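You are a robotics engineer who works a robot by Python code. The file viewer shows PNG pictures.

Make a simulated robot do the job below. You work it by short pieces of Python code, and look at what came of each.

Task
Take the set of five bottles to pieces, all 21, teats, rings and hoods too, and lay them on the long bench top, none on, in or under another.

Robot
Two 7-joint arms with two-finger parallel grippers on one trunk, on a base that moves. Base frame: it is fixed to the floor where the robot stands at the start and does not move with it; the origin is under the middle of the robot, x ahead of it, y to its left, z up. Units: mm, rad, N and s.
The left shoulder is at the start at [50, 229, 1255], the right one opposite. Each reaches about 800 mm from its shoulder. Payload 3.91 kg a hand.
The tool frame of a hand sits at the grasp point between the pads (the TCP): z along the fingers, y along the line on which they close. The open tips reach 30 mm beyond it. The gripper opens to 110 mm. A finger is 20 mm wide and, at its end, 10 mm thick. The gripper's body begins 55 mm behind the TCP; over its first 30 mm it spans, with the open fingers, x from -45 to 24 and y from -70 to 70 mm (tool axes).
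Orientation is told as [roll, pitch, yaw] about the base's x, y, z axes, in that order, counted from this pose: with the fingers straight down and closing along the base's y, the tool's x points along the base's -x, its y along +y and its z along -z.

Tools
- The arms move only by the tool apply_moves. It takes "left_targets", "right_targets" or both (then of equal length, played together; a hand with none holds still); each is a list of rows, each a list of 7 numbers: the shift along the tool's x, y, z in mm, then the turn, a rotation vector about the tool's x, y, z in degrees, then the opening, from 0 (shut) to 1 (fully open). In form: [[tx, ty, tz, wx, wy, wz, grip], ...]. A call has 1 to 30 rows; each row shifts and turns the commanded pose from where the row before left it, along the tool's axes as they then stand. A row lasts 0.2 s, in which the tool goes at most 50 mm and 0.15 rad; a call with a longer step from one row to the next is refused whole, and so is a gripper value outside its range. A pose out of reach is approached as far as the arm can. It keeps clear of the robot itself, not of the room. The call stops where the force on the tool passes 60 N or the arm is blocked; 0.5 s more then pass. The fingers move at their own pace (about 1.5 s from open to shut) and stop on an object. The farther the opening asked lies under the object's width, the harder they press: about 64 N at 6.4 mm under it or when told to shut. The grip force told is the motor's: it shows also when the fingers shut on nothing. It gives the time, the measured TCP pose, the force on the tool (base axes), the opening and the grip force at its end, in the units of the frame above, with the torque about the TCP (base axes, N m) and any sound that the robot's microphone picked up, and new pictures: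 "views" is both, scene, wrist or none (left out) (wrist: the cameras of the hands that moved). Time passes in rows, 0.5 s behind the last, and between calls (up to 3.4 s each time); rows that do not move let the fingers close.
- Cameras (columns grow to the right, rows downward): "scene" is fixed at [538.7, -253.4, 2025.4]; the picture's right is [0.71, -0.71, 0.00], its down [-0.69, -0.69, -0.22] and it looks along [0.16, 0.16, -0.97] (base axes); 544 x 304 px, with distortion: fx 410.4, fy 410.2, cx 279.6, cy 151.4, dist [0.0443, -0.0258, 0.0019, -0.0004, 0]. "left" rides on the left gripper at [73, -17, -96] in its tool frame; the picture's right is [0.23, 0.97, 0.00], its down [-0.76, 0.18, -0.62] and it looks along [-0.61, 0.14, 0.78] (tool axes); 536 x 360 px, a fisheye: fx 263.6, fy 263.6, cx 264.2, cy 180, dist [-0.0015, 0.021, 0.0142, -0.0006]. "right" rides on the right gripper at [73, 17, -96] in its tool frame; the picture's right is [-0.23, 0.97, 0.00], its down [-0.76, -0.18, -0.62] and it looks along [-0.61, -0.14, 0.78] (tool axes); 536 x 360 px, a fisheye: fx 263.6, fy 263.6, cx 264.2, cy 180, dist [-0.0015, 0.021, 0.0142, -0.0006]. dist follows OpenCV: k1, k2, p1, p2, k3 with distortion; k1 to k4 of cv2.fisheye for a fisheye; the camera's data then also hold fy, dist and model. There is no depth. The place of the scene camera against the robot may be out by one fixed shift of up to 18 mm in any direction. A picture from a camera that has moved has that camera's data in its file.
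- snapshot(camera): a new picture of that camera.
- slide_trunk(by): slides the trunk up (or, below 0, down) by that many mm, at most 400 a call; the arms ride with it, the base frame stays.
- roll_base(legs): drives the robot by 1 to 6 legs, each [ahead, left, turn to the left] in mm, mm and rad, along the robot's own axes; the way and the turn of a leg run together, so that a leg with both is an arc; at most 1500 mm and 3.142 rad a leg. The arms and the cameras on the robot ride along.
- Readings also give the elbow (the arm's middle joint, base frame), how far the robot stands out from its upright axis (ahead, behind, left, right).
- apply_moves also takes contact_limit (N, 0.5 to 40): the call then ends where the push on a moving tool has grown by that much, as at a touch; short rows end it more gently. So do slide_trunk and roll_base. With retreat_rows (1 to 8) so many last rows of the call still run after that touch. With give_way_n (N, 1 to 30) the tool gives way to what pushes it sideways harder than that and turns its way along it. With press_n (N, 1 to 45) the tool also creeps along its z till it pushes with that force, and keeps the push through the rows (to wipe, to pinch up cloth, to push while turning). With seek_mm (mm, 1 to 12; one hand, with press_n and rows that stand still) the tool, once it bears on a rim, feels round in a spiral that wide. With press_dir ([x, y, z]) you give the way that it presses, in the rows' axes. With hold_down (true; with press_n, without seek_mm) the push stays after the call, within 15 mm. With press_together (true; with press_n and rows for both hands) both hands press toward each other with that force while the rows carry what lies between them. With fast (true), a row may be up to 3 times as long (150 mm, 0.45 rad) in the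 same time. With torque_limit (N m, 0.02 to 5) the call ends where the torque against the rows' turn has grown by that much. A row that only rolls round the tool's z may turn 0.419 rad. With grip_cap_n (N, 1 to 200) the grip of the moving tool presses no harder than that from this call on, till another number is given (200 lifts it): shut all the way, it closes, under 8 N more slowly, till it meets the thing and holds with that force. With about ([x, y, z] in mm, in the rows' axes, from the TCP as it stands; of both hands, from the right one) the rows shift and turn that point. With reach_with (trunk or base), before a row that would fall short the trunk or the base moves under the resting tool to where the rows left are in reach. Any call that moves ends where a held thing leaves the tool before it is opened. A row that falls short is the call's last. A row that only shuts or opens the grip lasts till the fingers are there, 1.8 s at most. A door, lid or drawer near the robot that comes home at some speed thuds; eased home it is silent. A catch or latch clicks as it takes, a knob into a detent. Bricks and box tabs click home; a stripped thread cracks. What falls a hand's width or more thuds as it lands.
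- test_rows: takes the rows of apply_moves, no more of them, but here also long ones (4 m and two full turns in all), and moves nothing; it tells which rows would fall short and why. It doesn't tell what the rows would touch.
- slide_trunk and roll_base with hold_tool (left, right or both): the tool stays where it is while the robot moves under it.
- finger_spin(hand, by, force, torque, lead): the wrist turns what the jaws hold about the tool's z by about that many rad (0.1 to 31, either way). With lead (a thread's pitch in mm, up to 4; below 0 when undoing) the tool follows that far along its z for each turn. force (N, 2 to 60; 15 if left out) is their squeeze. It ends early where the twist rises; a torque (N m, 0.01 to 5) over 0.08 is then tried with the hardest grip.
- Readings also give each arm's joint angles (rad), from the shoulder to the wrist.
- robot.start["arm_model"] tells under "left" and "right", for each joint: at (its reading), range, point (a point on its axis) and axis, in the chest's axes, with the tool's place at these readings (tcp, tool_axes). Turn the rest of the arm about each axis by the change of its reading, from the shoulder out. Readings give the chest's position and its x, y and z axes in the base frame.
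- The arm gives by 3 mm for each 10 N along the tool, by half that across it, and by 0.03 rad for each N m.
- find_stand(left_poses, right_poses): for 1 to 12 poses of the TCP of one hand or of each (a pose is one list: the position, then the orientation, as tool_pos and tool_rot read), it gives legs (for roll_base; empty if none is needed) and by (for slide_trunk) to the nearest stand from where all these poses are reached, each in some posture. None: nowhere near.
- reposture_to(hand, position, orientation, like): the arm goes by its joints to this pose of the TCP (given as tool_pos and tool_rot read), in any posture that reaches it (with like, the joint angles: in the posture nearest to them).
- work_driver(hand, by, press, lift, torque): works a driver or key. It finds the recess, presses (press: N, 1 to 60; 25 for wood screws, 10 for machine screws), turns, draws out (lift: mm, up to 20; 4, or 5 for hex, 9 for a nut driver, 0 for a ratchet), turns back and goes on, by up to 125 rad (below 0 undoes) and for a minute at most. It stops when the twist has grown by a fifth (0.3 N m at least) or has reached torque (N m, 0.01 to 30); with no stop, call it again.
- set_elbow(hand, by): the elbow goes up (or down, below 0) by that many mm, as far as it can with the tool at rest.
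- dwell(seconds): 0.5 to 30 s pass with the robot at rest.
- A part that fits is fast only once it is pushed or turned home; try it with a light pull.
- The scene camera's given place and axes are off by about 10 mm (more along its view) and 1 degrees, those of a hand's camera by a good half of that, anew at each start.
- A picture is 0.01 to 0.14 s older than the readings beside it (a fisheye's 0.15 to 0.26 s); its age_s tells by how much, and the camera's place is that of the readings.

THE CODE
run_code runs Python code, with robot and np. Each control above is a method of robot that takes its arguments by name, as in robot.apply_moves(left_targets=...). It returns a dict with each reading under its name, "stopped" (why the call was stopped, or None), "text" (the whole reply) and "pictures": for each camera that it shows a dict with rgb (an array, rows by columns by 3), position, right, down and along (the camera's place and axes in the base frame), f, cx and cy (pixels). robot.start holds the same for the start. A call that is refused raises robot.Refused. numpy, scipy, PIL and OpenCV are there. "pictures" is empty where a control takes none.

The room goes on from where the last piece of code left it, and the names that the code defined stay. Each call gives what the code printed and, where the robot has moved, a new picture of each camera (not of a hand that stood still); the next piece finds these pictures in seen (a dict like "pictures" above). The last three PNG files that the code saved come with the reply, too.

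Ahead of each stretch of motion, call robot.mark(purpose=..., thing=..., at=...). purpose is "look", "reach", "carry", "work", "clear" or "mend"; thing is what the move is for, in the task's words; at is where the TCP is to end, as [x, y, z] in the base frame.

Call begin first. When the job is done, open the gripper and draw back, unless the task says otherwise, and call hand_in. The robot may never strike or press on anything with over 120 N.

Request:
begin()

```text
The code runs in /workdir/runs/start0.
clock: 0.0
left_tool_pos: [406.1, 177.6, 1222.6]
left_tool_rot: [-0.001, -0.002, 0.0]
left_force: [-0.1, 0.3, 0.5]
left_wrist_torque: [-0.01, -0.01, 0.0]
left_finger_gap: 109.8
left_gripper_force: 0.0
left_joint angles: [1.852, 0.782, -1.398, 1.88, -1.258, 1.854, -1.981]
left_elbow: [276.8, 430.6, 1325.3]
right_tool_pos: [381.6, -166.7, 1188.4]
right_tool_rot: [0.001, -0.002, -0.001]
right_force: [0.3, -0.9, 1.3]
right_wrist_torque: [-0.02, 0.03, -0.03]
right_finger_gap: 110.1
right_gripper_force: 0.0
right_joint angles: [1.546, 0.744, -1.117, 2.014, -1.389, 1.972, -1.838]
right_elbow: [289.3, -427.1, 1256.8]
trunk travel left (down, up): [-475.0, 28.0]
robot x, y, heading: [-1.5, -1.0, -0.002]
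stands out: [451.0, 295.0, 498.0, 494.0]
chest position: [-0.0, 0.2, 1254.3]
chest axes: [[1.0, 0.0, 0.0], [0.0, 1.0, 0.0], [0.0, 0.0, 1.0]]
at 0 s; pictures: scene, right, left
```

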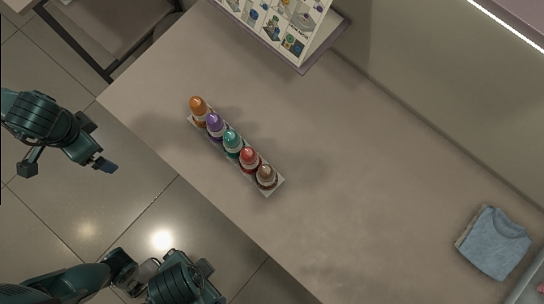

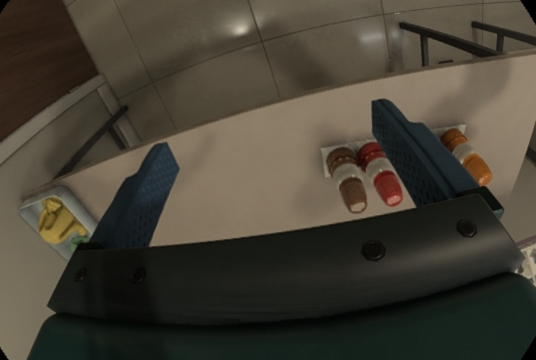

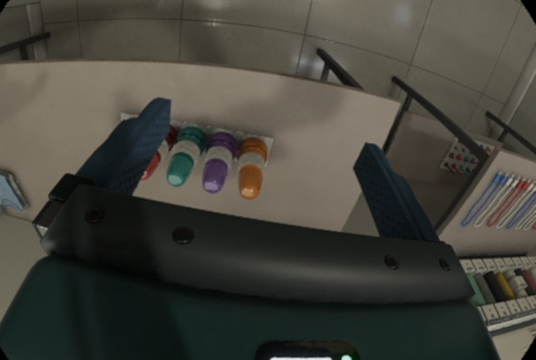

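```python
import cv2, json
from PIL import Image
S=robot.start
print(S.keys())
for k,v in S['pictures'].items():
    print(k,{kk:(vv if kk!='rgb' else vv.shape) for kk,vv in v.items()})
print(S['arm_model'])
def save(img,name,scale=3,box=None):
    if box is not None:
        x0,y0,x1,y1=box; img=img[y0:y1,x0:x1]
    im=cv2.resize(img,None,fx=scale,fy=scale,interpolation=cv2.INTER_CUBIC)
    Image.fromarray(im).save(name)
P=S['pictures']
save(P['scene']['rgb'],'a.png',8,(170,80,300,210))
save(P['left']['rgb'],'b.png',6,(110,90,300,220))
save(P['right']['rgb'],'c.png',6,(310,100,510,230))
```

```text
dict_keys(['stopped', 'text', 'clock', 'left_tool_pos', 'left_tool_rot', 'left_force', 'left_wrist_torque', 'left_finger_gap', 'left_gripper_force', 'left_joint angles', 'left_elbow', 'right_tool_pos', 'right_tool_rot', 'right_force', 'right_wrist_torque', 'right_finger_gap', 'right_gripper_force', 'right_joint angles', 'right_elbow', 'trunk travel left (down, up)', 'robot x, y, heading', 'stands out', 'chest position', 'chest axes', 'pictures', 'arm_model'])
scene {'position': array([ 538.7, -253.4, 2025.4]), 'right': array([ 0.7069, -0.7073,  0.    ]), 'down': array([-0.6894, -0.6889, -0.2239]), 'along': array([ 0.1584,  0.1583, -0.9746]), 'f': 410.4, 'cx': 279.6, 'cy': 151.4, 'fy': 410.2, 'dist': array([ 0.0443, -0.0258,  0.0019, -0.0004,  0.    ]), 'model': 'radial', 'age_s': 0.096, 'rgb': (304, 544, 3)}
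right {'position': array([ 311.3, -149.4, 1283.6]), 'right': array([2.267e-01, 9.739e-01, 7.000e-04]), 'down': array([ 0.761 , -0.1776,  0.624 ]), 'along': array([ 0.6078, -0.141 , -0.7815]), 'f': 263.6, 'cx': 264.2, 'cy': 180.0, 'fy': 263.6, 'dist': array([-0.0015,  0.021 ,  0.0142, -0.0006]), 'model': 'fisheye', 'age_s': 0.2, 'rgb': (360, 536, 3)}
left {'position': array([ 332.4,  161.7, 1317.9]), 'right': array([-0.2277,  0.9737,  0.001 ]), 'down': array([0.7607, 0.1773, 0.6245]), 'along': array([ 0.6079,  0.1429, -0.781 ]), 'f': 263.6, 'cx': 264.2, 'cy': 180.0, 'fy': 263.6, 'dist': array([-0.0015,  0.021 ,  0.0142, -0.0006]), 'model': 'fisheye', 'age_s': 0.201, 'rgb': (360, 536, 3)}
{'left': {'at': [1.85145, 0.78156, -1.39871, 1.87955, -1.25908, 1.85424, -1.98077], 'range': [[-1.15192, 2.96706], [-0.40143, 2.56563], [-2.56563, 2.56563], [0.03491, 2.51327], [-2.86234, 2.86234], [-2.00713, 2.00713], [-3.00197, 3.00197]], 'point': [[50.0, 164.6, 0.0], [50.0, 229.0, 0.0], [113.4, 294.5, 18.3], [273.8, 433.4, 68.1], [327.3, 358.0, 100.9], [405.5, 178.5, 158.0], [405.5, 178.5, 103.0]], 'axis': [[0.0, -1.0, 0.0], [-0.2769, 0.0, 0.9609], [-0.682, -0.7044, -0.1966], [0.3887, -0.1215, -0.9133], [-0.3829, 0.8803, -0.2801], [0.9169, 0.3992, 0.0013], [-0.0013, -0.0002, 1.0]], 'slides': [False, False, False, False, False, False, False], 'tcp': [405.7, 178.5, -32.0], 'tool_axes': [[-1.0, -0.0007, -0.0013], [-0.0007, 1.0, 0.0002], [0.0013, 0.0002, -1.0]]}, 'right': {'at': [1.54671, 0.74403, -1.11631, 2.01446, -1.38946, 1.97205, -1.83818], 'range': [[-1.15192, 2.96706], [-0.40143, 2.56563], [-2.56563, 2.56563], [0.03491, 2.51327], [-2.86234, 2.86234], [-2.00713, 2.00713], [-3.00197, 3.00197]], 'point': [[50.0, -164.6, 0.0], [50.0, -229.0, 0.0], [118.4, -292.0, -1.7], [290.4, -425.7,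 3.0], [332.3, -347.1, 43.8], [382.0, -166.0, 123.5], [382.0, -166.0, 68.5]], 'axis': [[0.0, -1.0, 0.0], [-0.0241, 0.0, -0.9997], [0.7355, -0.6773, -0.0178], [-0.2756, -0.323, 0.9054], [0.2434, 0.8877, 0.3907], [-0.9644, 0.2644, 0.0], [0.0, 0.0002, -1.0]], 'slides': [False, False, False, False, False, False, False], 'tcp': [382.0, -165.9, -66.5], 'tool_axes': [[-1.0, 0.0001, 0.0], [0.0001, 1.0, 0.0002], [0.0, 0.0002, -1.0]]}}
at 0 s; pictures: a.png, b.png, c.png
```

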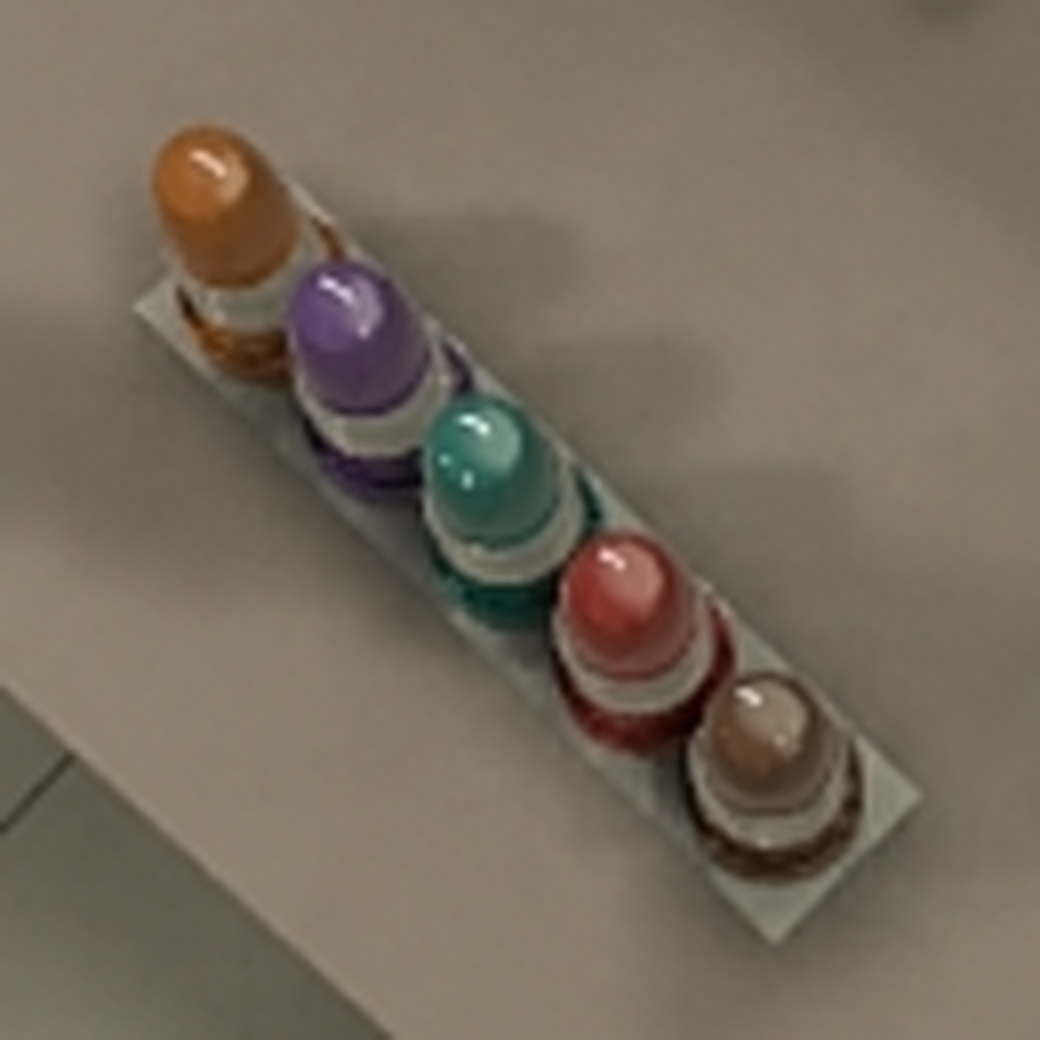

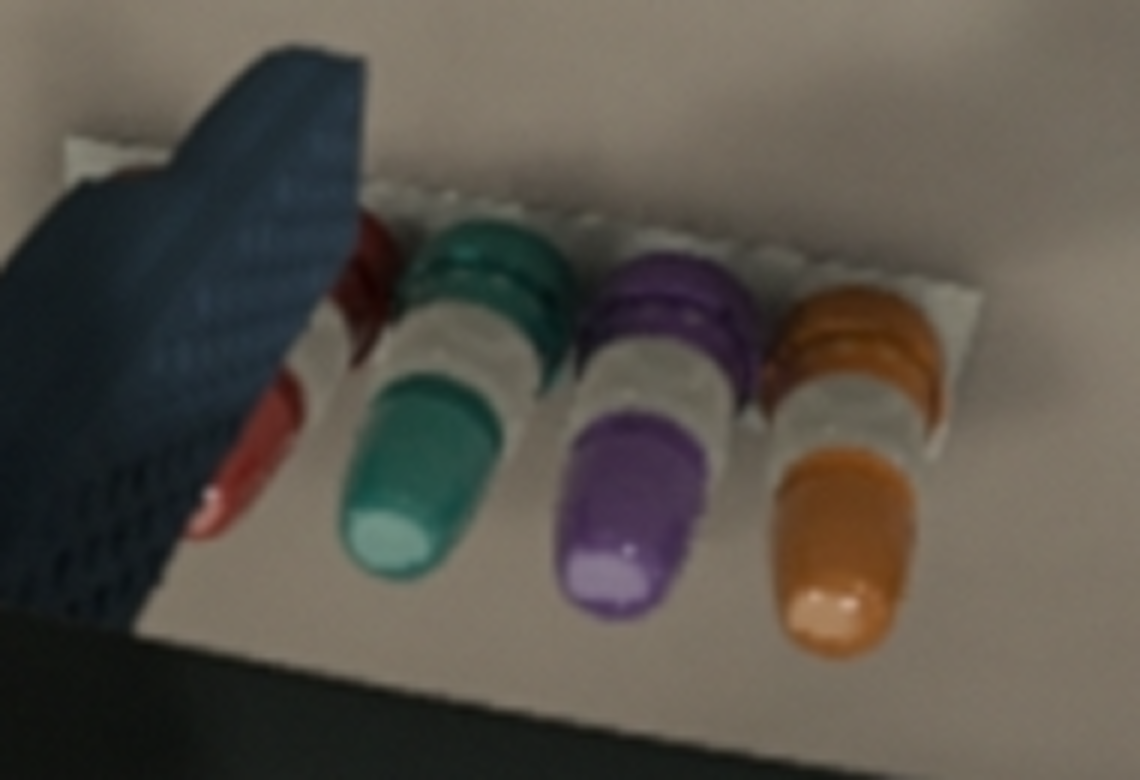

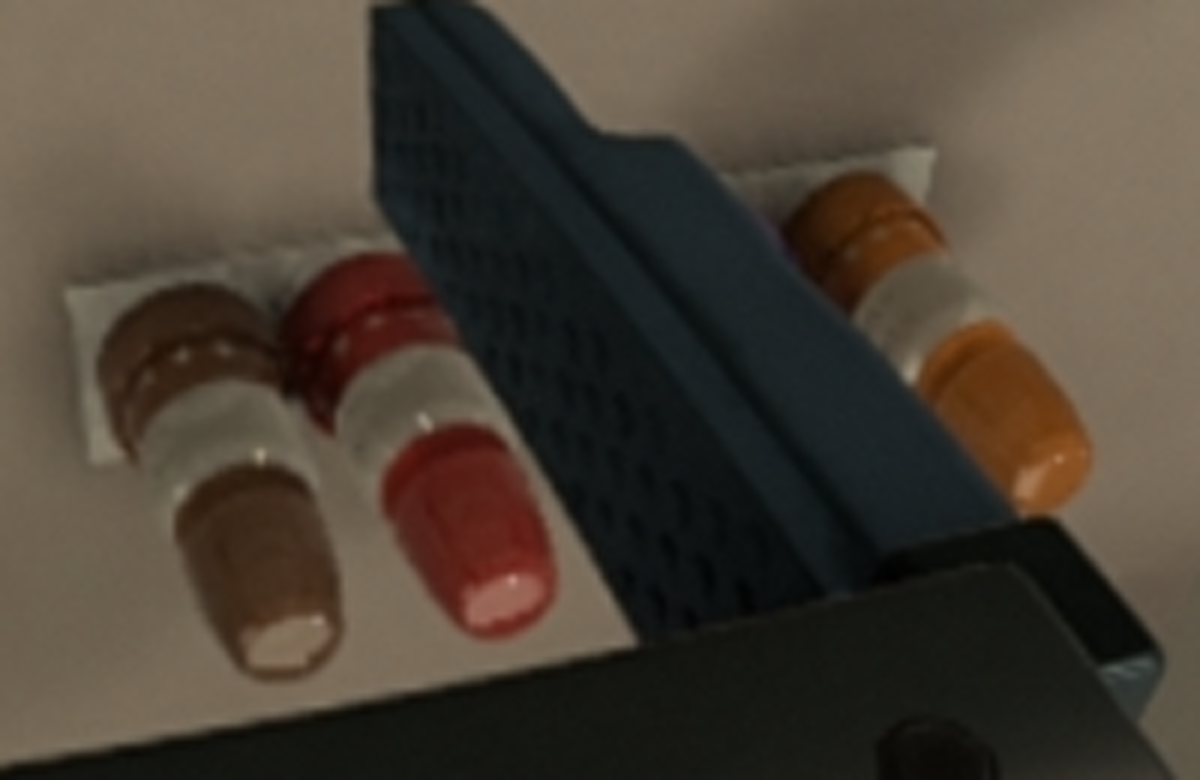

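```python
from scipy.spatial.transform import Rotation as Rot
def Kof(c): return np.array([[c['f'],0,c['cx']],[0,c['fy'],c['cy']],[0,0,1.]])
def Rof(c):
    R=np.array([c['right'],c['down'],c['along']],float).T
    u,s,vt=np.linalg.svd(R); return u@vt
def ray(c,u,v):
    p=np.array([[[u,v]]],float)
    if c['model']=='fisheye': q=cv2.fisheye.undistortPoints(p,Kof(c),np.array(c['dist'],float))[0,0]
    else: q=cv2.undistortPoints(p,Kof(c),np.array(c['dist'],float))[0,0]
    d=Rof(c)@np.array([q[0],q[1],1.]); return np.array(c['position'],float),d/np.linalg.norm(d)
def proj(c,X):
    X=np.atleast_2d(np.array(X,float)); Y=(X-c['position'])@Rof(c)
    if c['model']=='fisheye':
        r=np.hypot(Y[:,0],Y[:,1]); th=np.arctan2(r,Y[:,2]); k=c['dist']
        td=th*(1+k[0]*th**2+k[1]*th**4+k[2]*th**6+k[3]*th**8); s=td/np.maximum(r,1e-9)
        return np.c_[c['f']*Y[:,0]*s+c['cx'],c['fy']*Y[:,1]*s+c['cy']]
    return cv2.projectPoints(Y,np.zeros(3),np.zeros(3),Kof(c),np.array(c['dist'],float))[0][:,0]
def onz(c,u,v,z):
    o,d=ray(c,u,v); return o+d*(z-o[2])/d[2]
def tri(obs):
    A=np.zeros((3,3));b=np.zeros(3);rs=[ray(*o) for o in obs]
    for o,d in rs:
        M=np.eye(3)-np.outer(d,d);A+=M;b+=M@o
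    X=np.linalg.solve(A,b)
    return X.round(1),[round(float(np.linalg.norm(np.cross(X-o,d))),1) for o,d in rs]
def A(x,y): return (P['scene'],170+(x+.5)/8-.5,80+(y+.5)/8-.5)
def B(x,y): return (P['left'],110+(x+.5)/6-.5,90+(y+.5)/6-.5)
def C(x,y): return (P['right'],310+(x+.5)/6-.5,100+(y+.5)/6-.5)
print('tray near-left',tri([A(135,307),B(983,290),C(935,148)]),tri([B(983,290),C(935,148)]))
print('tray near-right',tri([A(775,943),B(66,137),C(67,290)]),tri([B(66,137),C(67,290)]))
print('tray far-right',tri([A(922,795),C(92,463)]))
print('orange top',tri([A(205,178),B(828,615),C(1050,478)]),tri([B(828,615),C(1050,478)]))
print('purple top',tri([A(340,312),B(607,578)]))
print('teal top',tri([A(476,445),B(390,537)]))
print('red top',tri([A(615,582),C(505,598)]))
print('brown top',tri([A(762,720),C(288,645)]))
save(P['scene']['rgb'],'a.png',3)
save(P['left']['rgb'],'b.png',3)
save(P['right']['rgb'],'c.png',3)
```

```text
tray near-left (array([601.7, 234.6, 833.1]), [20.3, 11.0, 12.5]) (array([595.4, 241.5, 842.7]), [5.1, 5.1])
tray near-right (array([ 612.4, -111.3,  812.5]), [16.4, 4.5, 14.7]) (array([603.8, -99.2, 830.1]), [4.0, 4.0])
tray far-right (array([ 685. , -113.3,  829.6]), [15.4, 15.4])
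orange top (array([641.3, 195.5, 971.9]), [18.4, 9.3, 12.6]) (array([633.3, 201.5, 980.7]), [4.9, 4.9])
purple top (array([653.3, 128.1, 943.8]), [9.4, 9.4])
teal top (array([654. ,  59.2, 942.9]), [8.2, 8.2])
red top (array([642.4, -10.3, 978. ]), [13.6, 13.6])
brown top (array([646.5, -76. , 974. ]), [13.6, 13.6])
at 0 s; pictures: a.png, b.png, c.png
```

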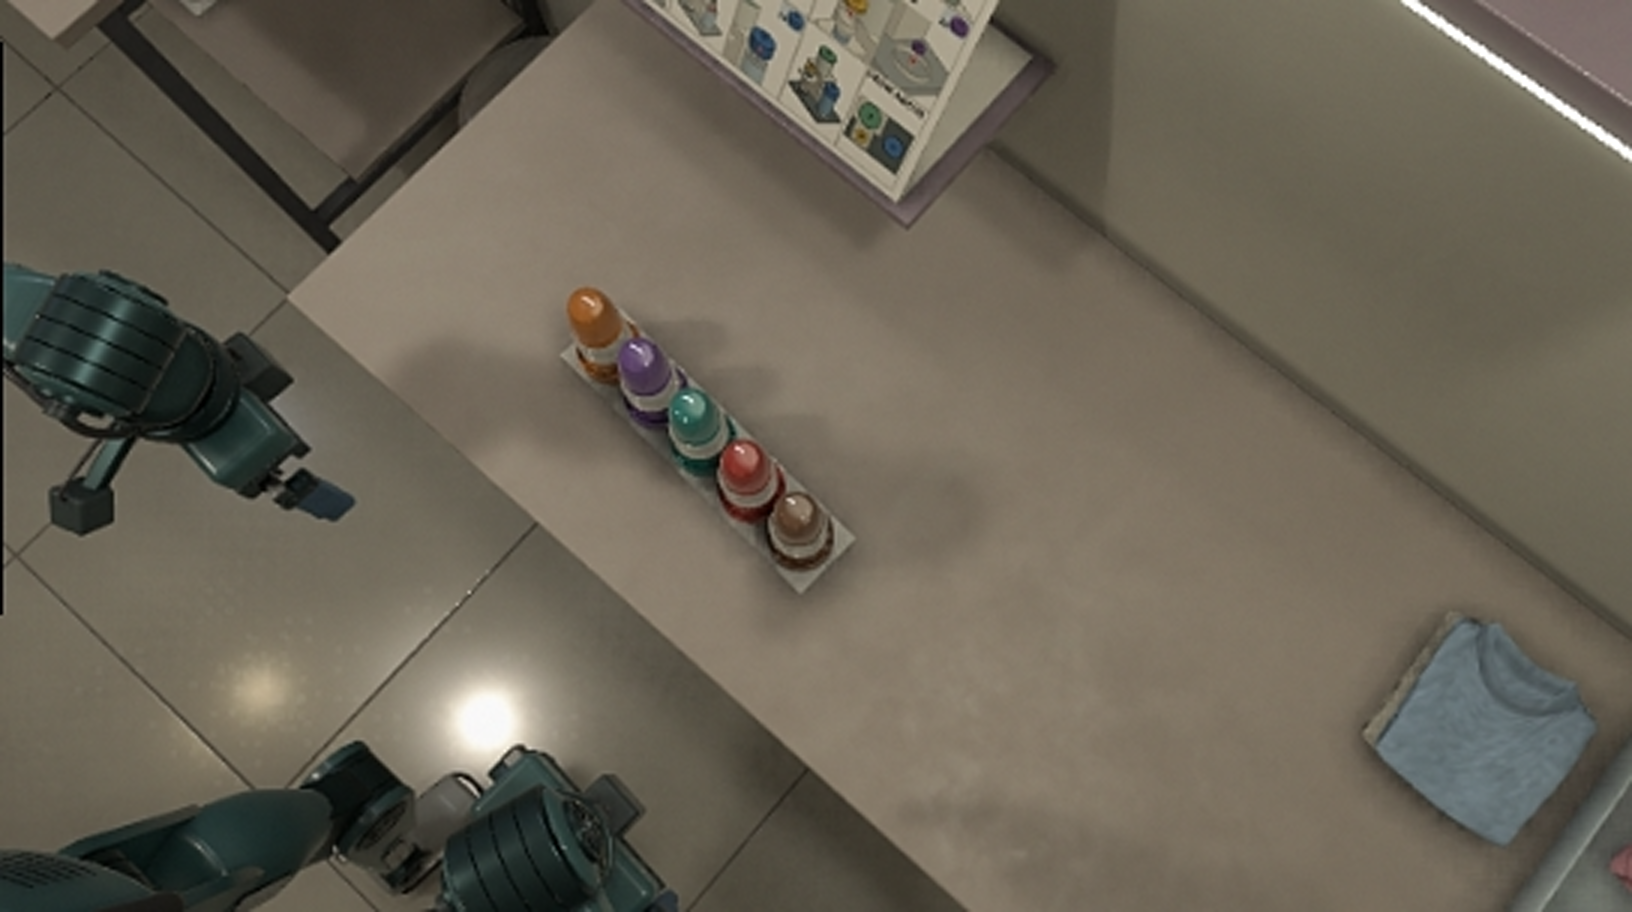

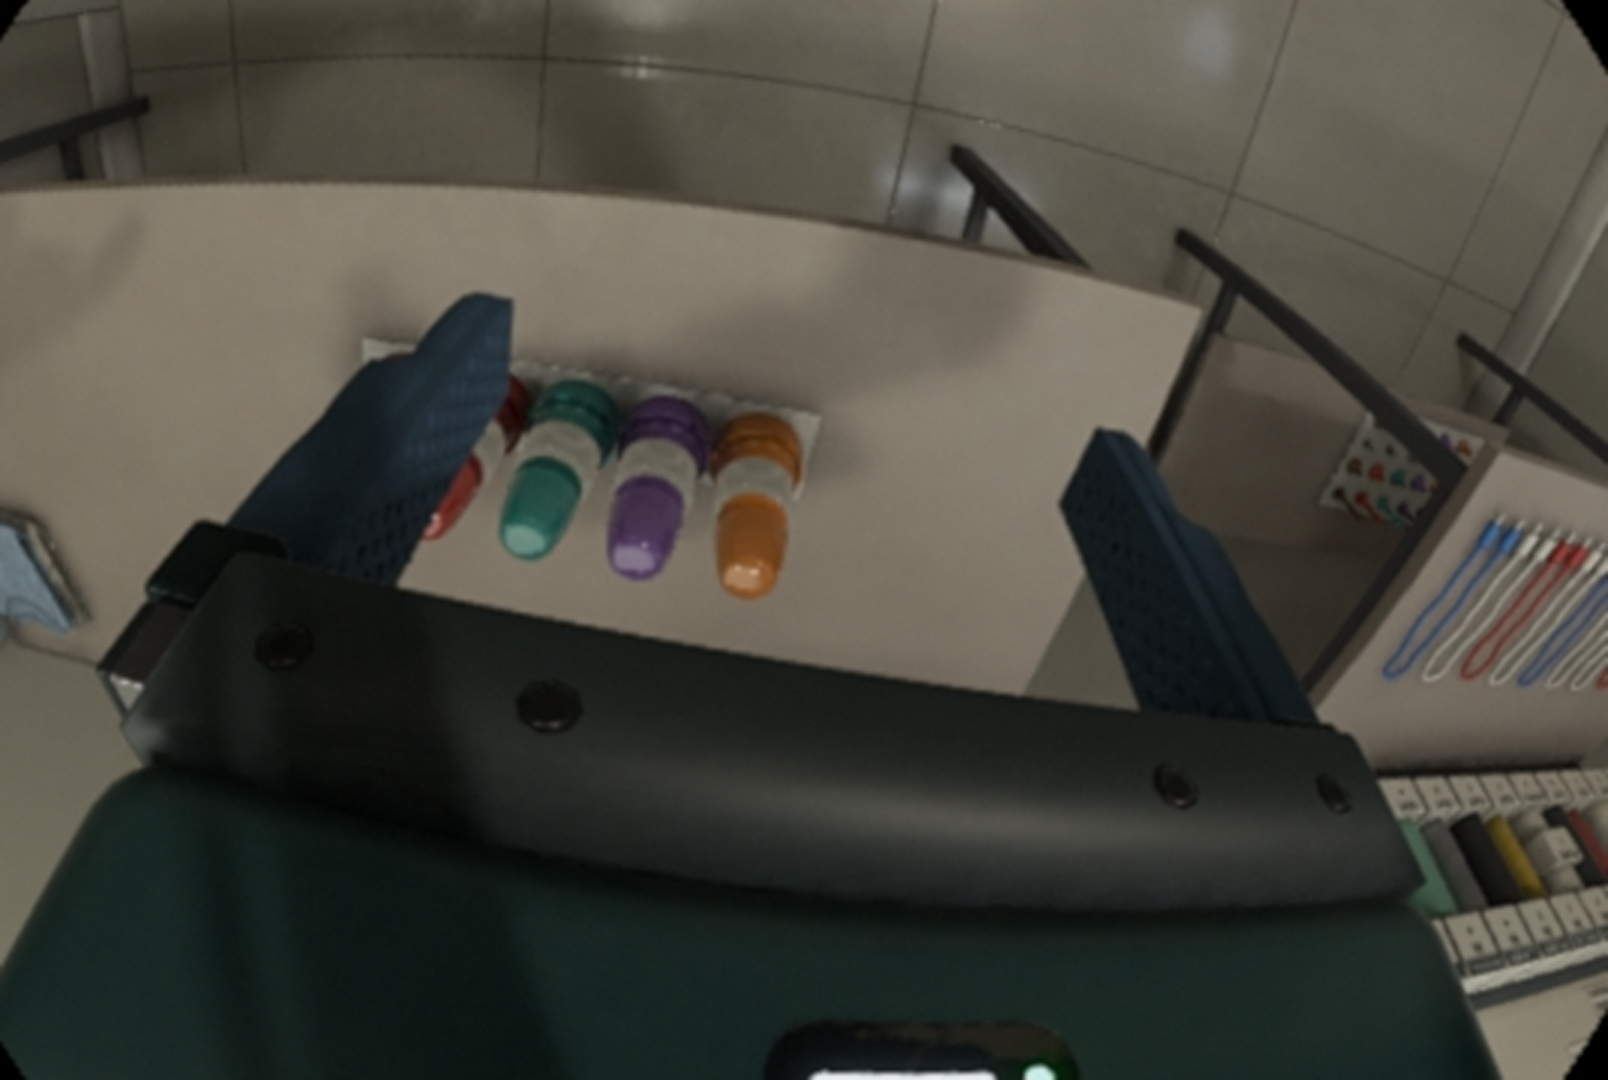

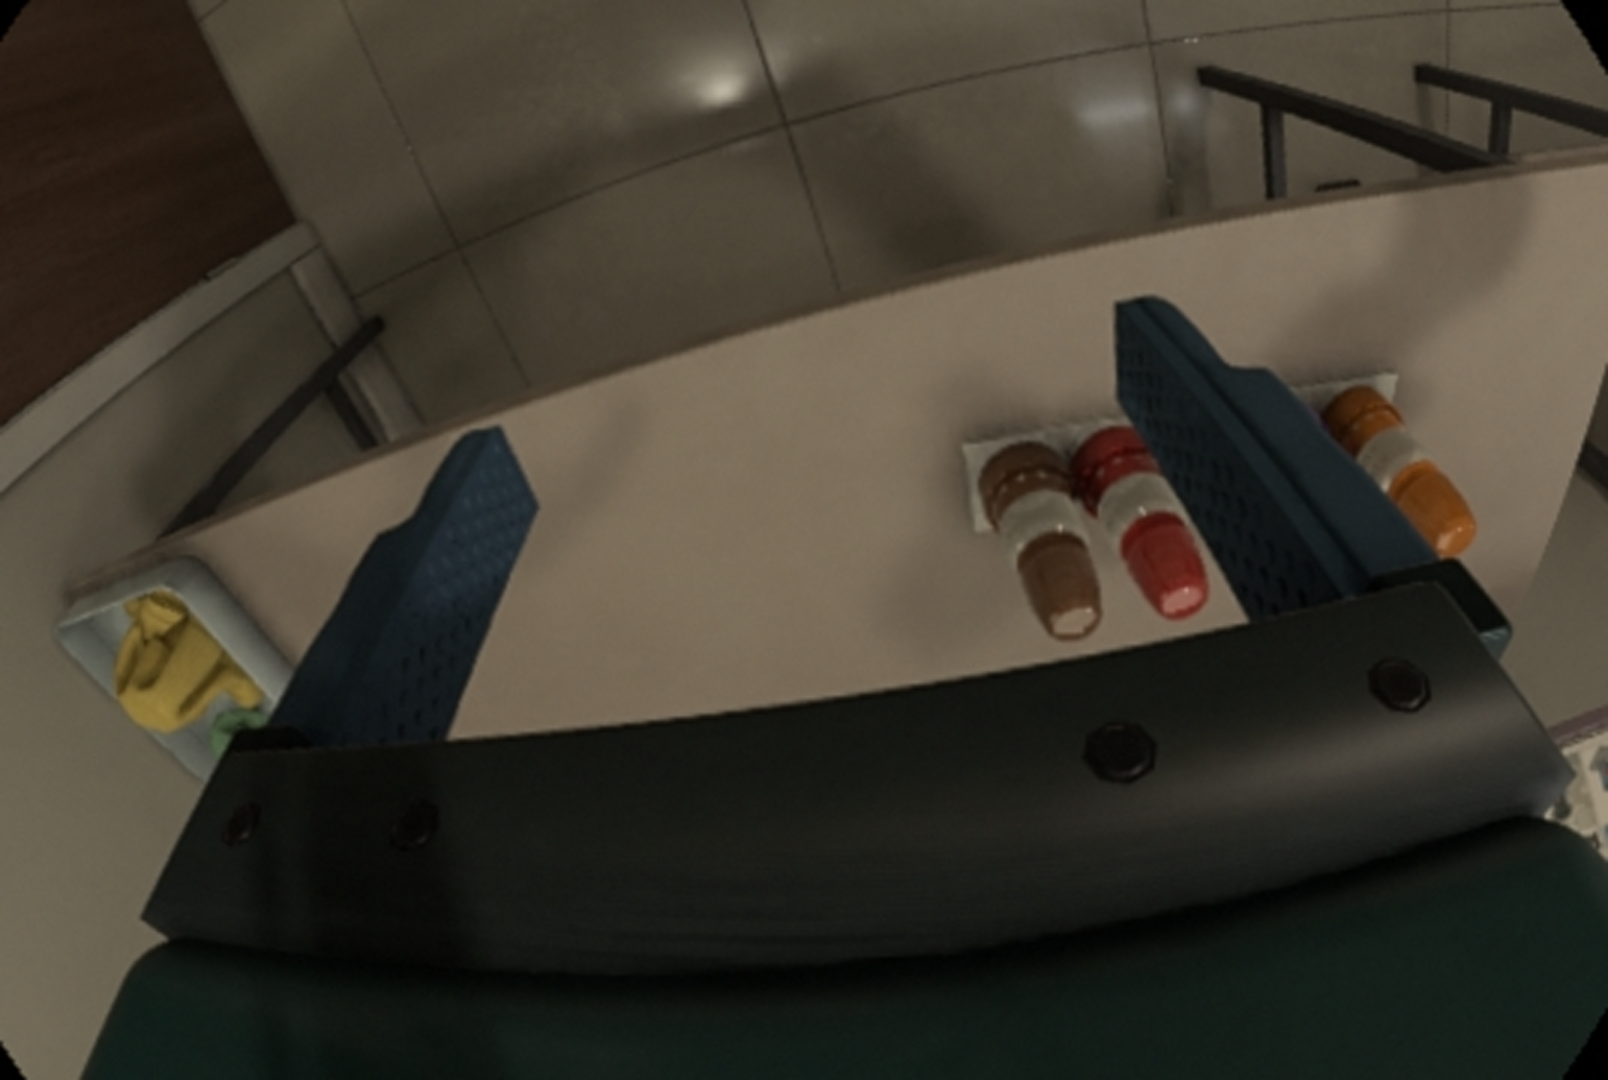

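```python
sc=P['scene']
for n,(u,v) in dict(cornerFL=(288,298),edge1=(970,911),leftfar=(620,0),wall1=(990,150),wall2=(1632,635),shirt=(1365,738),shirt2=(1455,612)).items():
    print(n,onz(sc,u/3,v/3,828).round())
print('L cam bench corner',onz(P['left'],1200/3,310/3,835).round(),onz(P['left'],600/3,192/3,835).round())
print('R cam bench edge',onz(P['right'],840/3,298/3,835).round())
# profile of orange from left cam : front-surface points
ax=np.array([633,201.5])
def height_at(obs,r):
    o,d=ray(*obs); dist=np.linalg.norm(ax-o[:2])-r
    return o[2]+d[2]*dist/np.linalg.norm(d[:2])
for n,p,r in [('bottom',(860,287),29),('groove',(858,337),30),('ring bottom',(850,375),27),('hood bottom',(845,448),23),('top front',(830,592),12)]:
    print(n,round(height_at(B(*p),r),1))
def width(o1,o2):
    o,d1=ray(*o1);_,d2=ray(*o2);m=(d1+d2)/2; t=np.linalg.norm(ax-o[:2])/np.linalg.norm(m[:2]); return np.linalg.norm(d1-d2)*t, (o+m*t)[2]
print(width(B(762,385),B(945,400)),width(B(772,450),B(925,460)),width(B(772,510),B(916,520)),width(B(778,610),B(895,620)))

AM=S['arm_model']
def fk(hand,q,chest=np.zeros(3),allp=False):
    m=AM[hand];R=np.eye(3);t=np.zeros(3);pts=[];axs=[]
    for i in range(7):
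        a=np.array(m['axis'][i]);a=a/np.linalg.norm(a);p=np.array(m['point'][i])
        pts.append(R@p+t+chest);axs.append(R@a)
        Ri=Rot.from_rotvec(a*(q[i]-m['at'][i])).as_matrix()
        t=t+R@(p-Ri@p);R=R@Ri
    T=R@np.array(m['tcp'])+t+chest; RT=R@np.array(m['tool_axes']).T
    return (T,RT,np.array(pts),np.array(axs)) if allp else (T,RT)
R0=np.diag([-1.,1,-1])
def rpy2R(r): return Rot.from_euler('xyz',r).as_matrix()@R0
def R2rpy(R): return Rot.from_matrix(R@R0.T).as_euler('xyz')
print(fk('left',S['left_joint angles'],np.array(S['chest position'])),rpy2R(S['left_tool_rot']))
help(robot.apply_moves)
```

```text
cornerFL [452. 454. 828.]
edge1 [ 515. -446.  828.]
leftfar [924. 466. 828.]
wall1 [1079.   61.  828.]
wall2 [1143. -718.  828.]
shirt [ 890. -602.  828.]
shirt2 [1042. -587.  828.]
L cam bench corner [442. 481. 835.] [468.  72. 835.]
R cam bench edge [ 486. -161.  835.]
bottom 832.6
groove 868.2
ring bottom 887.2
hood bottom 922.5
top front 977.7
(np.float64(64.11787230513893), np.float64(856.1371700889608)) (np.float64(50.557929327124235), np.float64(893.8175480556969)) (np.float64(45.238216288914536), np.float64(926.2185808921192)) (np.float64(34.05911536595842), np.float64(973.6984225377125))
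(array([ 405.48594816,  178.62423729, 1222.66641508]), array([[-9.99999888e-01, -3.88736298e-05,  1.54994897e-03],
       [-4.04726912e-05,  9.99999891e-01, -8.64885239e-04],
       [-1.54977489e-03, -8.64036010e-04, -9.99999290e-01]])) [[-9.99998000e-01  1.99999833e-06  1.99999767e-03]
 [ 0.00000000e+00  9.99999500e-01 -9.99999833e-04]
 [-1.99999867e-03 -9.99997833e-04 -9.99997500e-01]]
Help on function call in module __main__:

call(**given)
at 0 s; pictures: none, as the robot has not moved
```

```python
from scipy.optimize import least_squares
def ik(hand,T,R,chest,q0,w=0.02):
    rg=np.array(AM[hand]['range']); q0=np.clip(np.array(q0,float),rg[:,0]+.021,rg[:,1]-.021)
    def f(q):
        t,r=fk(hand,q,chest)
        return np.r_[t-T,200*Rot.from_matrix(r@R.T).as_rotvec(),w*(q-q0)*10]
    s=least_squares(f,q0,bounds=(rg[:,0]+.02,rg[:,1]-.02))
    return s.x,np.linalg.norm(s.fun[:6])
def side(az,tilt):
    # fingers point along azimuth az (deg from +x), tilted down by tilt, camera on top
    a,t=np.radians([az,tilt]); z=np.array([np.cos(a)*np.cos(t),np.sin(a)*np.cos(t),-np.sin(t)])
    x=np.array([np.cos(a)*np.sin(t),np.sin(a)*np.sin(t),np.cos(t)]); return np.c_[x,np.cross(z,x),z]
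def top(yaw): return Rot.from_euler('z',yaw,degrees=True).as_matrix()@R0
from scipy.spatial.transform import Slerp
def follow(hand,q,chest,T1,R1,n=8):
    T0,Ra=fk(hand,q,chest); sl=Slerp([0,1],Rot.from_matrix([Ra,R1])); e=0
    for s in np.linspace(0,1,n+1)[1:]:
        q,e=ik(hand,T0+(np.array(T1)-T0)*s,sl(s).as_matrix(),chest,q)
    return q,e
np.set_printoptions(precision=2,suppress=True,linewidth=150)
for base in [(150,60,1200),(190,40,1180)]:
    ch=np.array(base,float); print(base)
    for az in (-90,-65):
        q=S['left_joint angles']
        for b in [(635,215),(645,-61)]:
            q,e=follow('left',q,ch,[b[0],b[1],868],side(az,15)); print(' L',az,b,q,round(e,1),fk('left',q,ch,True)[2][3].round())
    q=S['right_joint angles']
    for b in [(635,200,960),(635,200,1080),(645,-76,920),(720,-400,850),(560,-200,850)]:
        q,e=follow('right',q,ch,b,top(0)); print(' R',b,q,round(e,1),fk('right',q,ch,True)[2][3].round())
print('foot',onz(P['left'],960/3,150/3,20).round(),onz(P['right'],1203/3,70/3,20).round())
print('shelf',tri([(sc,620/3,0),(P['right'],1550/3,735/3)]))
```

```text
(150, 60, 1200)
 L -90 (635, 215) [ 0.85  0.77 -1.31  1.17 -0.47  1.09 -1.92] 0.0 [ 381.  491. 1048.]
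 L -90 (645, -61) [ 0.94  0.19 -1.43  1.01 -0.58  0.67 -1.75] 0.0 [ 450.  327. 1019.]
 L -65 (635, 215) [ 0.61  0.92 -1.14  1.54 -0.41  0.51 -1.88] 0.0 [ 322.  524. 1038.]
 L -65 (645, -61) [ 0.87  0.29 -1.51  1.36 -0.49 -0.   -1.72] 0.0 [ 433.  359. 1006.]
 R (635, 200, 960) [ 1.4  -0.29 -1.46  0.85 -1.8   1.58 -2.02] 0.0 [ 488.  -62. 1152.]
 R (635, 200, 1080) [ 1.61 -0.31 -1.33  0.83 -1.7   1.76 -2.02] 0.0 [ 489.  -57. 1215.]
 R (645, -76, 920) [ 1.27  0.55 -1.43  1.55 -1.82  1.55 -2.16] 0.0 [ 463. -315. 1122.]
 R (720, -400, 850) [ 1.33  0.82 -1.71  0.89 -1.57  1.18 -2.98] 23.0 [ 420. -381. 1143.]
 R (560, -200, 850) [ 1.33  0.98 -1.79  1.87 -1.84  1.21 -2.19] 0.0 [ 382. -416. 1150.]
(190, 40, 1180)
 L -90 (635, 215) [ 0.85  0.95 -1.36  1.4  -0.41  1.02 -1.94] 0.0 [ 390.  509. 1053.]
 L -90 (645, -61) [ 0.97  0.36 -1.53  1.33 -0.55  0.51 -1.69] 0.0 [ 485.  359. 1012.]
 L -65 (635, 215) [ 0.57  1.08 -1.17  1.73 -0.28  0.47 -1.98] 0.0 [ 334.  534. 1048.]
 L -65 (645, -61) [ 0.88  0.42 -1.55  1.61 -0.33 -0.13 -1.86] 0.0 [465. 377. 995.]
 R (635, 200, 960) [ 1.42 -0.29 -1.46  0.99 -1.78  1.62 -1.87] 0.0 [ 528.  -81. 1138.]
 R (635, 200, 1080) [ 1.63 -0.32 -1.31  0.94 -1.67  1.8  -1.88] 0.0 [ 527.  -72. 1203.]
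 R (645, -76, 920) [ 1.28  0.57 -1.42  1.73 -1.81  1.6  -2.  ] 0.0 [ 501. -340. 1106.]
 R (720, -400, 850) [ 1.27  0.93 -1.54  1.09 -1.63  1.3  -2.98] 0.0 [ 432. -426. 1121.]
 R (560, -200, 850) [ 1.2   1.03 -1.62  2.06 -1.92  1.34 -2.07] 0.0 [ 403. -445. 1116.]
foot [494. 479.  20.] [501. 486.  20.]
shelf (array([ 851.7,  354.5, 1032.1]), [11.9, 11.9])
at 0 s; pictures: none, as the robot has not moved
```

```python
LOG=[]   # (hand, reading, picture)
ST={}
def upd(r):
    for k,v in r.items():
        if k not in('pictures','text'): ST[k]=v
    return r
upd(S)
def keep(r,tag):
    for k,c in r['pictures'].items():
        LOG.append(dict(cam=k,tag=tag,pic=c,pos=np.array(ST.get(k+'_tool_pos',[0,0,0])),rot=np.array(ST.get(k+'_tool_rot',[0,0,0])),gap=ST.get(k+'_finger_gap')))
keep(S,'start')
robot.mark(purpose='reach',thing='the set of five bottles',at=[586,278,1158])
r=upd(robot.roll_base(legs=[[180,100,0]])); print(r['text'])
r=upd(robot.slide_trunk(by=-65)); print(r['text'])
```

```text
clock: 2.0
left_tool_pos: [587.7, 278.2, 1221.4]
left_tool_rot: [0.001, -0.003, -0.005]
left_force: [0.1, -0.1, 0.0]
left_wrist_torque: [-0.04, 0.0, -0.04]
left_finger_gap: 109.8
left_gripper_force: 0.1
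left_joint angles: [1.852, 0.782, -1.398, 1.88, -1.258, 1.854, -1.981]
left_elbow: [458.1, 529.4, 1322.4]
right_tool_pos: [562.3, -67.1, 1187.9]
right_tool_rot: [-0.001, 0.0, -0.005]
right_force: [0.3, 0.2, -0.2]
right_wrist_torque: [-0.03, 0.02, 0.0]
right_finger_gap: 110.1
right_gripper_force: 0.0
right_joint angles: [1.546, 0.744, -1.117, 2.014, -1.389, 1.972, -1.838]
right_elbow: [468.2, -325.0, 1259.3]
trunk travel left (down, up): [-475.0, 28.0]
robot x, y, heading: [178.4, 102.1, -0.002]
stands out: [451.0, 295.0, 498.0, 494.0]
chest position: [180.8, 101.7, 1255.1]
chest axes: [[1.0, -0.0054, -0.0004], [0.0054, 1.0, -0.0004], [0.0004, 0.0004, 1.0]]
clock: 3.3
left_tool_pos: [587.6, 277.7, 1158.6]
left_tool_rot: [0.001, -0.003, -0.005]
left_force: [-0.5, 1.0, -1.3]
left_wrist_torque: [-0.01, -0.04, -0.02]
left_finger_gap: 109.8
left_gripper_force: 0.0
left_joint angles: [1.843, 0.782, -1.391, 1.883, -1.264, 1.855, -1.977]
left_elbow: [457.2, 530.8, 1258.3]
right_tool_pos: [560.8, -66.4, 1122.6]
right_tool_rot: [-0.001, 0.0, -0.005]
right_force: [0.0, -0.4, 0.4]
right_wrist_torque: [0.02, 0.0, -0.03]
right_finger_gap: 110.1
right_gripper_force: 0.1
right_joint angles: [1.539, 0.744, -1.112, 2.018, -1.395, 1.974, -1.838]
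right_elbow: [473.2, -326.5, 1188.3]
trunk travel left (down, up): [-410.0, 93.0]
robot x, y, heading: [178.7, 102.3, -0.002]
stands out: [450.0, 295.0, 498.0, 494.0]
chest position: [180.4, 100.0, 1191.4]
chest axes: [[1.0, -0.0055, 0.0002], [0.0055, 1.0, 0.0], [-0.0002, 0.0, 1.0]]
at 3 s; pictures: scene, right, left
```

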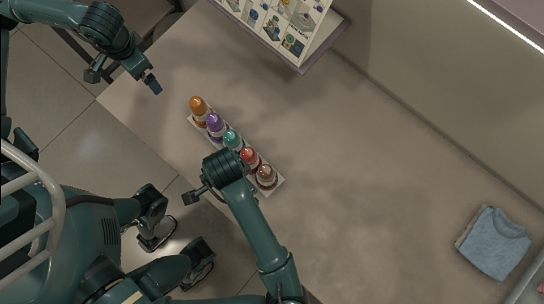

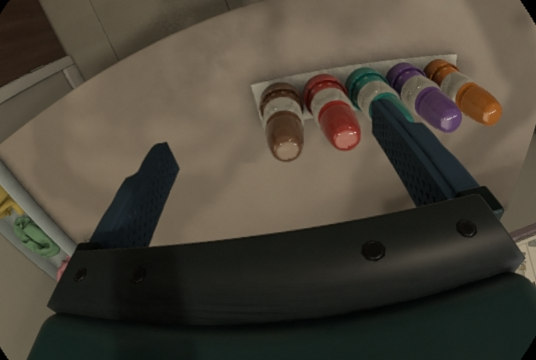

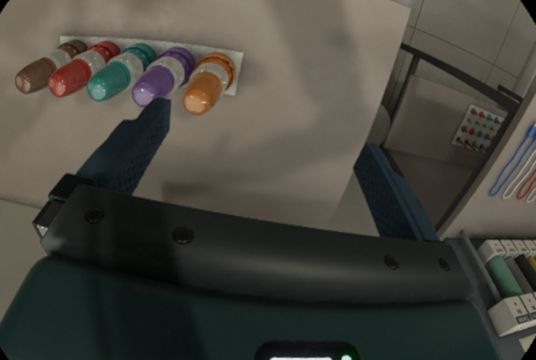

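```python
keep({'pictures':seen},'stand')
P2=dict(seen)
def enh(img,g=0.7):
    return (np.clip((img/255.)**g*1.1,0,1)*255).astype(np.uint8)
save(enh(P2['right']['rgb']),'a.png',6,(240,40,510,180))
save(enh(P2['left']['rgb']),'b.png',6,(0,20,270,130))
print({k:(v['position'],v['along']) for k,v in P2.items()})
```

```text
{'scene': (array([ 538.7, -253.4, 2025.4]), array([ 0.16,  0.16, -0.97])), 'right': (array([ 490. ,  -50. , 1220.9]), array([ 0.61, -0.14, -0.78])), 'left': (array([ 513.7,  261.6, 1254.8]), array([ 0.61,  0.14, -0.78]))}
at 3 s; pictures: a.png, b.png
```

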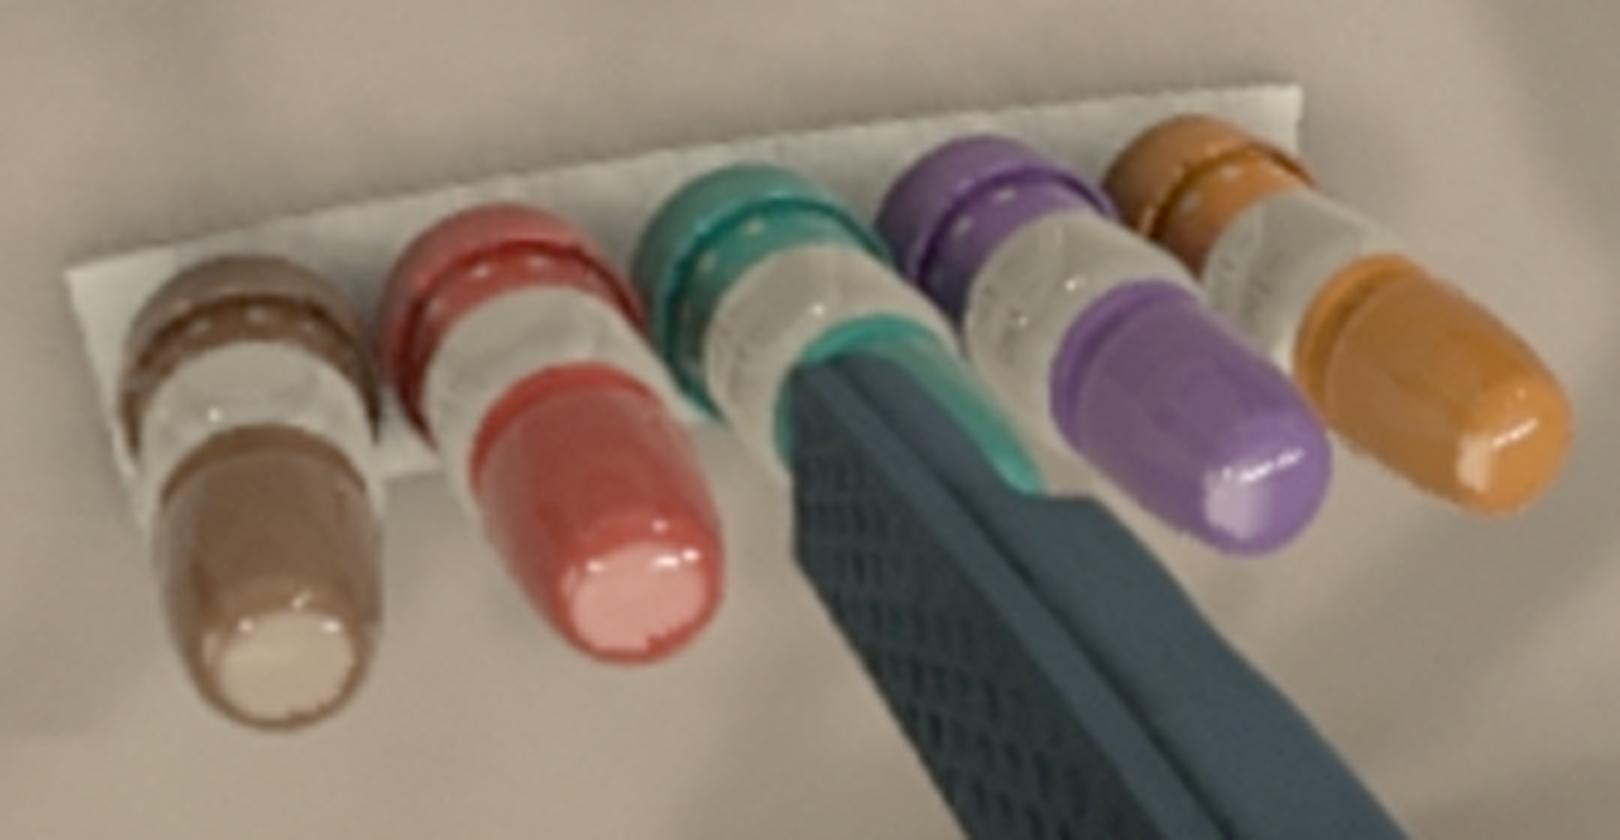

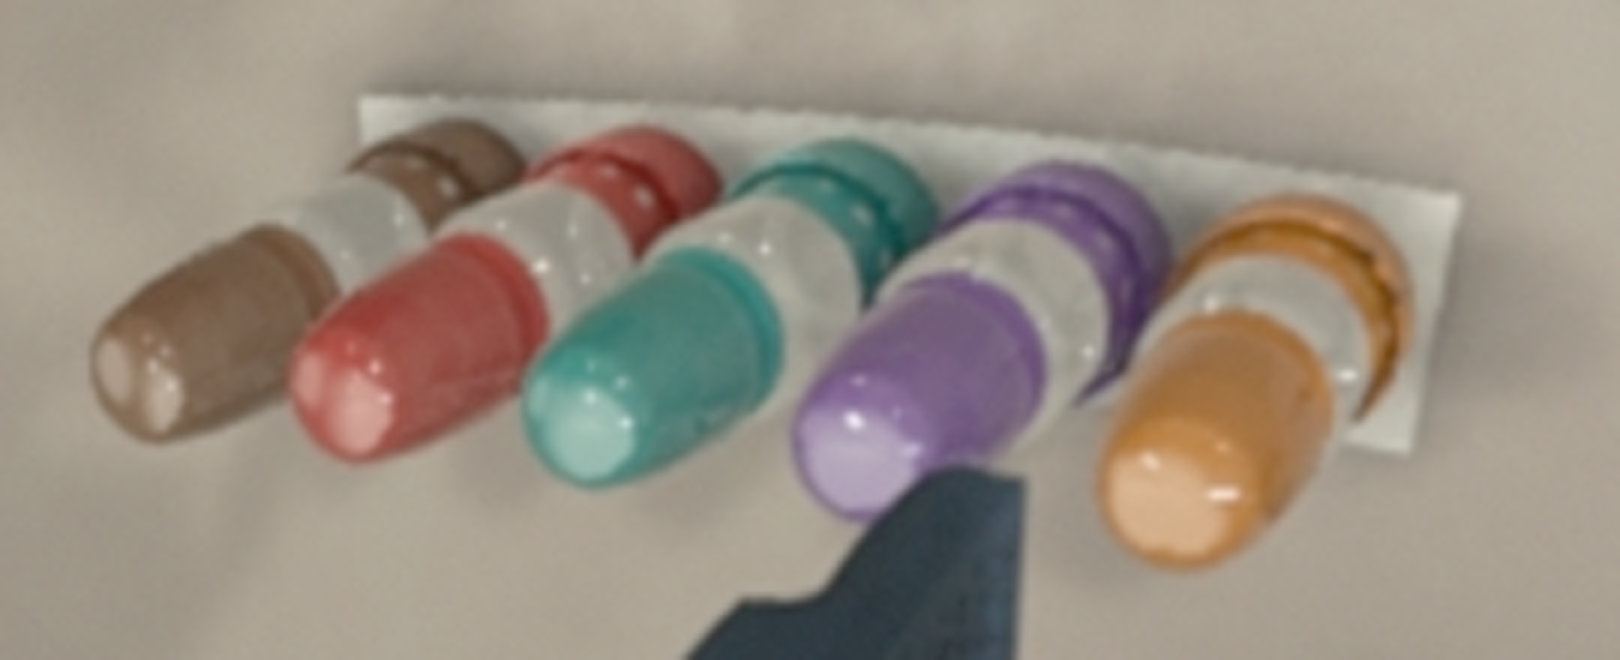

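```python
def pose(h): return np.array(ST[h+'_tool_pos'],float),rpy2R(ST[h+'_tool_rot'])
GR={'left':1.0,'right':1.0}
def plan(h,wps,step=42,rstep=0.135,blend=35,start=None,n=None):
    """wps: list of (T,R,gap_mm or None). Smooth path, equal-ish rows."""
    T0,Ra=start if start is not None else pose(h)
    Ts=[T0];Rs=[Ra];Gs=[GR[h]]
    for w in wps:
        Ts.append(np.array(w[0],float));Rs.append(w[1] if w[1] is not None else Rs[-1]);Gs.append(Gs[-1] if len(w)<3 or w[2] is None else w[2]/110)
    sp=[step if len(w)<4 else w[3] for w in wps]
    L=[max(np.linalg.norm(Ts[i+1]-Ts[i])/sp[i],Rot.from_matrix(Rs[i].T@Rs[i+1]).magnitude()/rstep,1e-3) for i in range(len(wps))]
    s=np.r_[0,np.cumsum(L)];Ts=np.array(Ts);sl=Slerp(s,Rot.from_matrix(Rs))
    N=n or int(np.ceil(s[-1]-1e-6)); u=np.linspace(0,s[-1],N+1)[1:]
    def lin(x): return np.array([np.interp(x,s,Ts[:,k]) for k in range(3)])
    def pt(x):
        for i in range(1,len(s)-1):
            la=np.linalg.norm(Ts[i]-Ts[i-1]);lb=np.linalg.norm(Ts[i+1]-Ts[i]); b=min(blend,la/2,lb/2)
            if b<1e-3: continue
            a0=s[i]-L[i-1]*b/la;a1=s[i]+L[i]*b/lb
            if a0<x<a1:
                t=.5*(x-a0)/(s[i]-a0) if x<s[i] else .5+.5*(x-s[i])/(a1-s[i])
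                return (1-t)**2*lin(a0)+2*t*(1-t)*Ts[i]+t*t*lin(a1)
        return lin(x)
    return [(pt(x),sl(min(x,s[-1])).as_matrix(),float(np.interp(x,s,Gs))) for x in u]
def torows(h,ps,start=None):
    T,R=start if start is not None else pose(h);rows=[]
    for T1,R1,g in ps:
        rows.append([*map(float,R.T@(T1-T)),*map(float,Rot.from_matrix(R.T@R1).as_rotvec(degrees=True)),float(np.clip(g,0,1))]);T,R=T1,R1
    return rows
def brief(r,hs=('left','right')):
    print('t',r.get('clock'),'stopped:',r.get('stopped'))
    for h in hs:
        print(' ',h,ST[h+'_tool_pos'],ST[h+'_tool_rot'],'F',ST[h+'_force'],'M',ST[h+'_wrist_torque'],'gap',ST[h+'_finger_gap'],'gf',ST[h+'_gripper_force'],'q',ST[h+'_joint angles'])
    known=('clock','left_','right_','trunk','robot x','stands','chest')
    ex=[l for l in r['text'].split('\n') if l.strip() and not l.startswith(known)]
    if ex: print('  >>',ex)
def run(left=None,right=None,tag='',quiet=False,**kw):
    a={}
    if left is not None: a['left_targets']=torows('left',left)
    if right is not None: a['right_targets']=torows('right',right)
    n=max(len(v) for v in a.values())
    for v in a.values():
        while len(v)<n: v.append([0,0,0,0,0,0,v[-1][6]])
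    r=upd(robot.apply_moves(**a,**kw))
    for k,v in a.items(): GR[k.split('_')[0]]=v[-1][6]
    keep(r,tag)
    if not quiet: brief(r,[k.split('_')[0] for k in a])
    return r
def test(h,ps):
    print(robot.test_rows(**{h+'_targets':torows(h,ps)})['text'])
ps=plan('left',[((625,345,1000),side(-80,45)),((636,300,902),side(-90,15))])
print(len(ps)); test('left',ps)
```

```text
18
every row is in reach
at 3 s; pictures: scene
```

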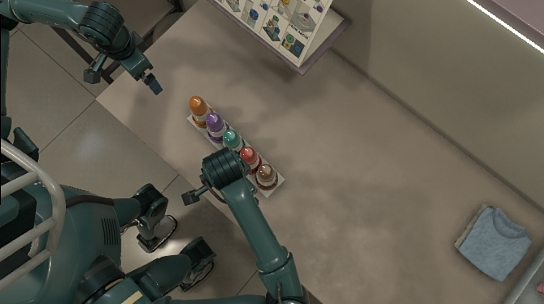

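```python
robot.mark(purpose='reach',thing='orange bottle',at=[636,300,902])
r=run(left=ps,tag='pre1')
c=robot.snapshot(camera='left'); keep(c,'pre1'); PL=c['pictures']['left']
save(enh(PL['rgb']),'a.png',3)
```

```text
t 7.4 stopped: None
  left [635.1, 302.5, 902.8] [0.002, 1.312, 1.576] F [-0.1, -1.0, -0.8] M [0.0, 0.03, 0.0] gap 109.8 gf 0.1 q [0.927, 1.007, -1.415, 1.396, -0.347, 1.073, -1.937]
  >> ["left joints allow a turn about the tool's z of: [1.222, -5.411]"]
at 7 s; pictures: scene, left, a.png
```

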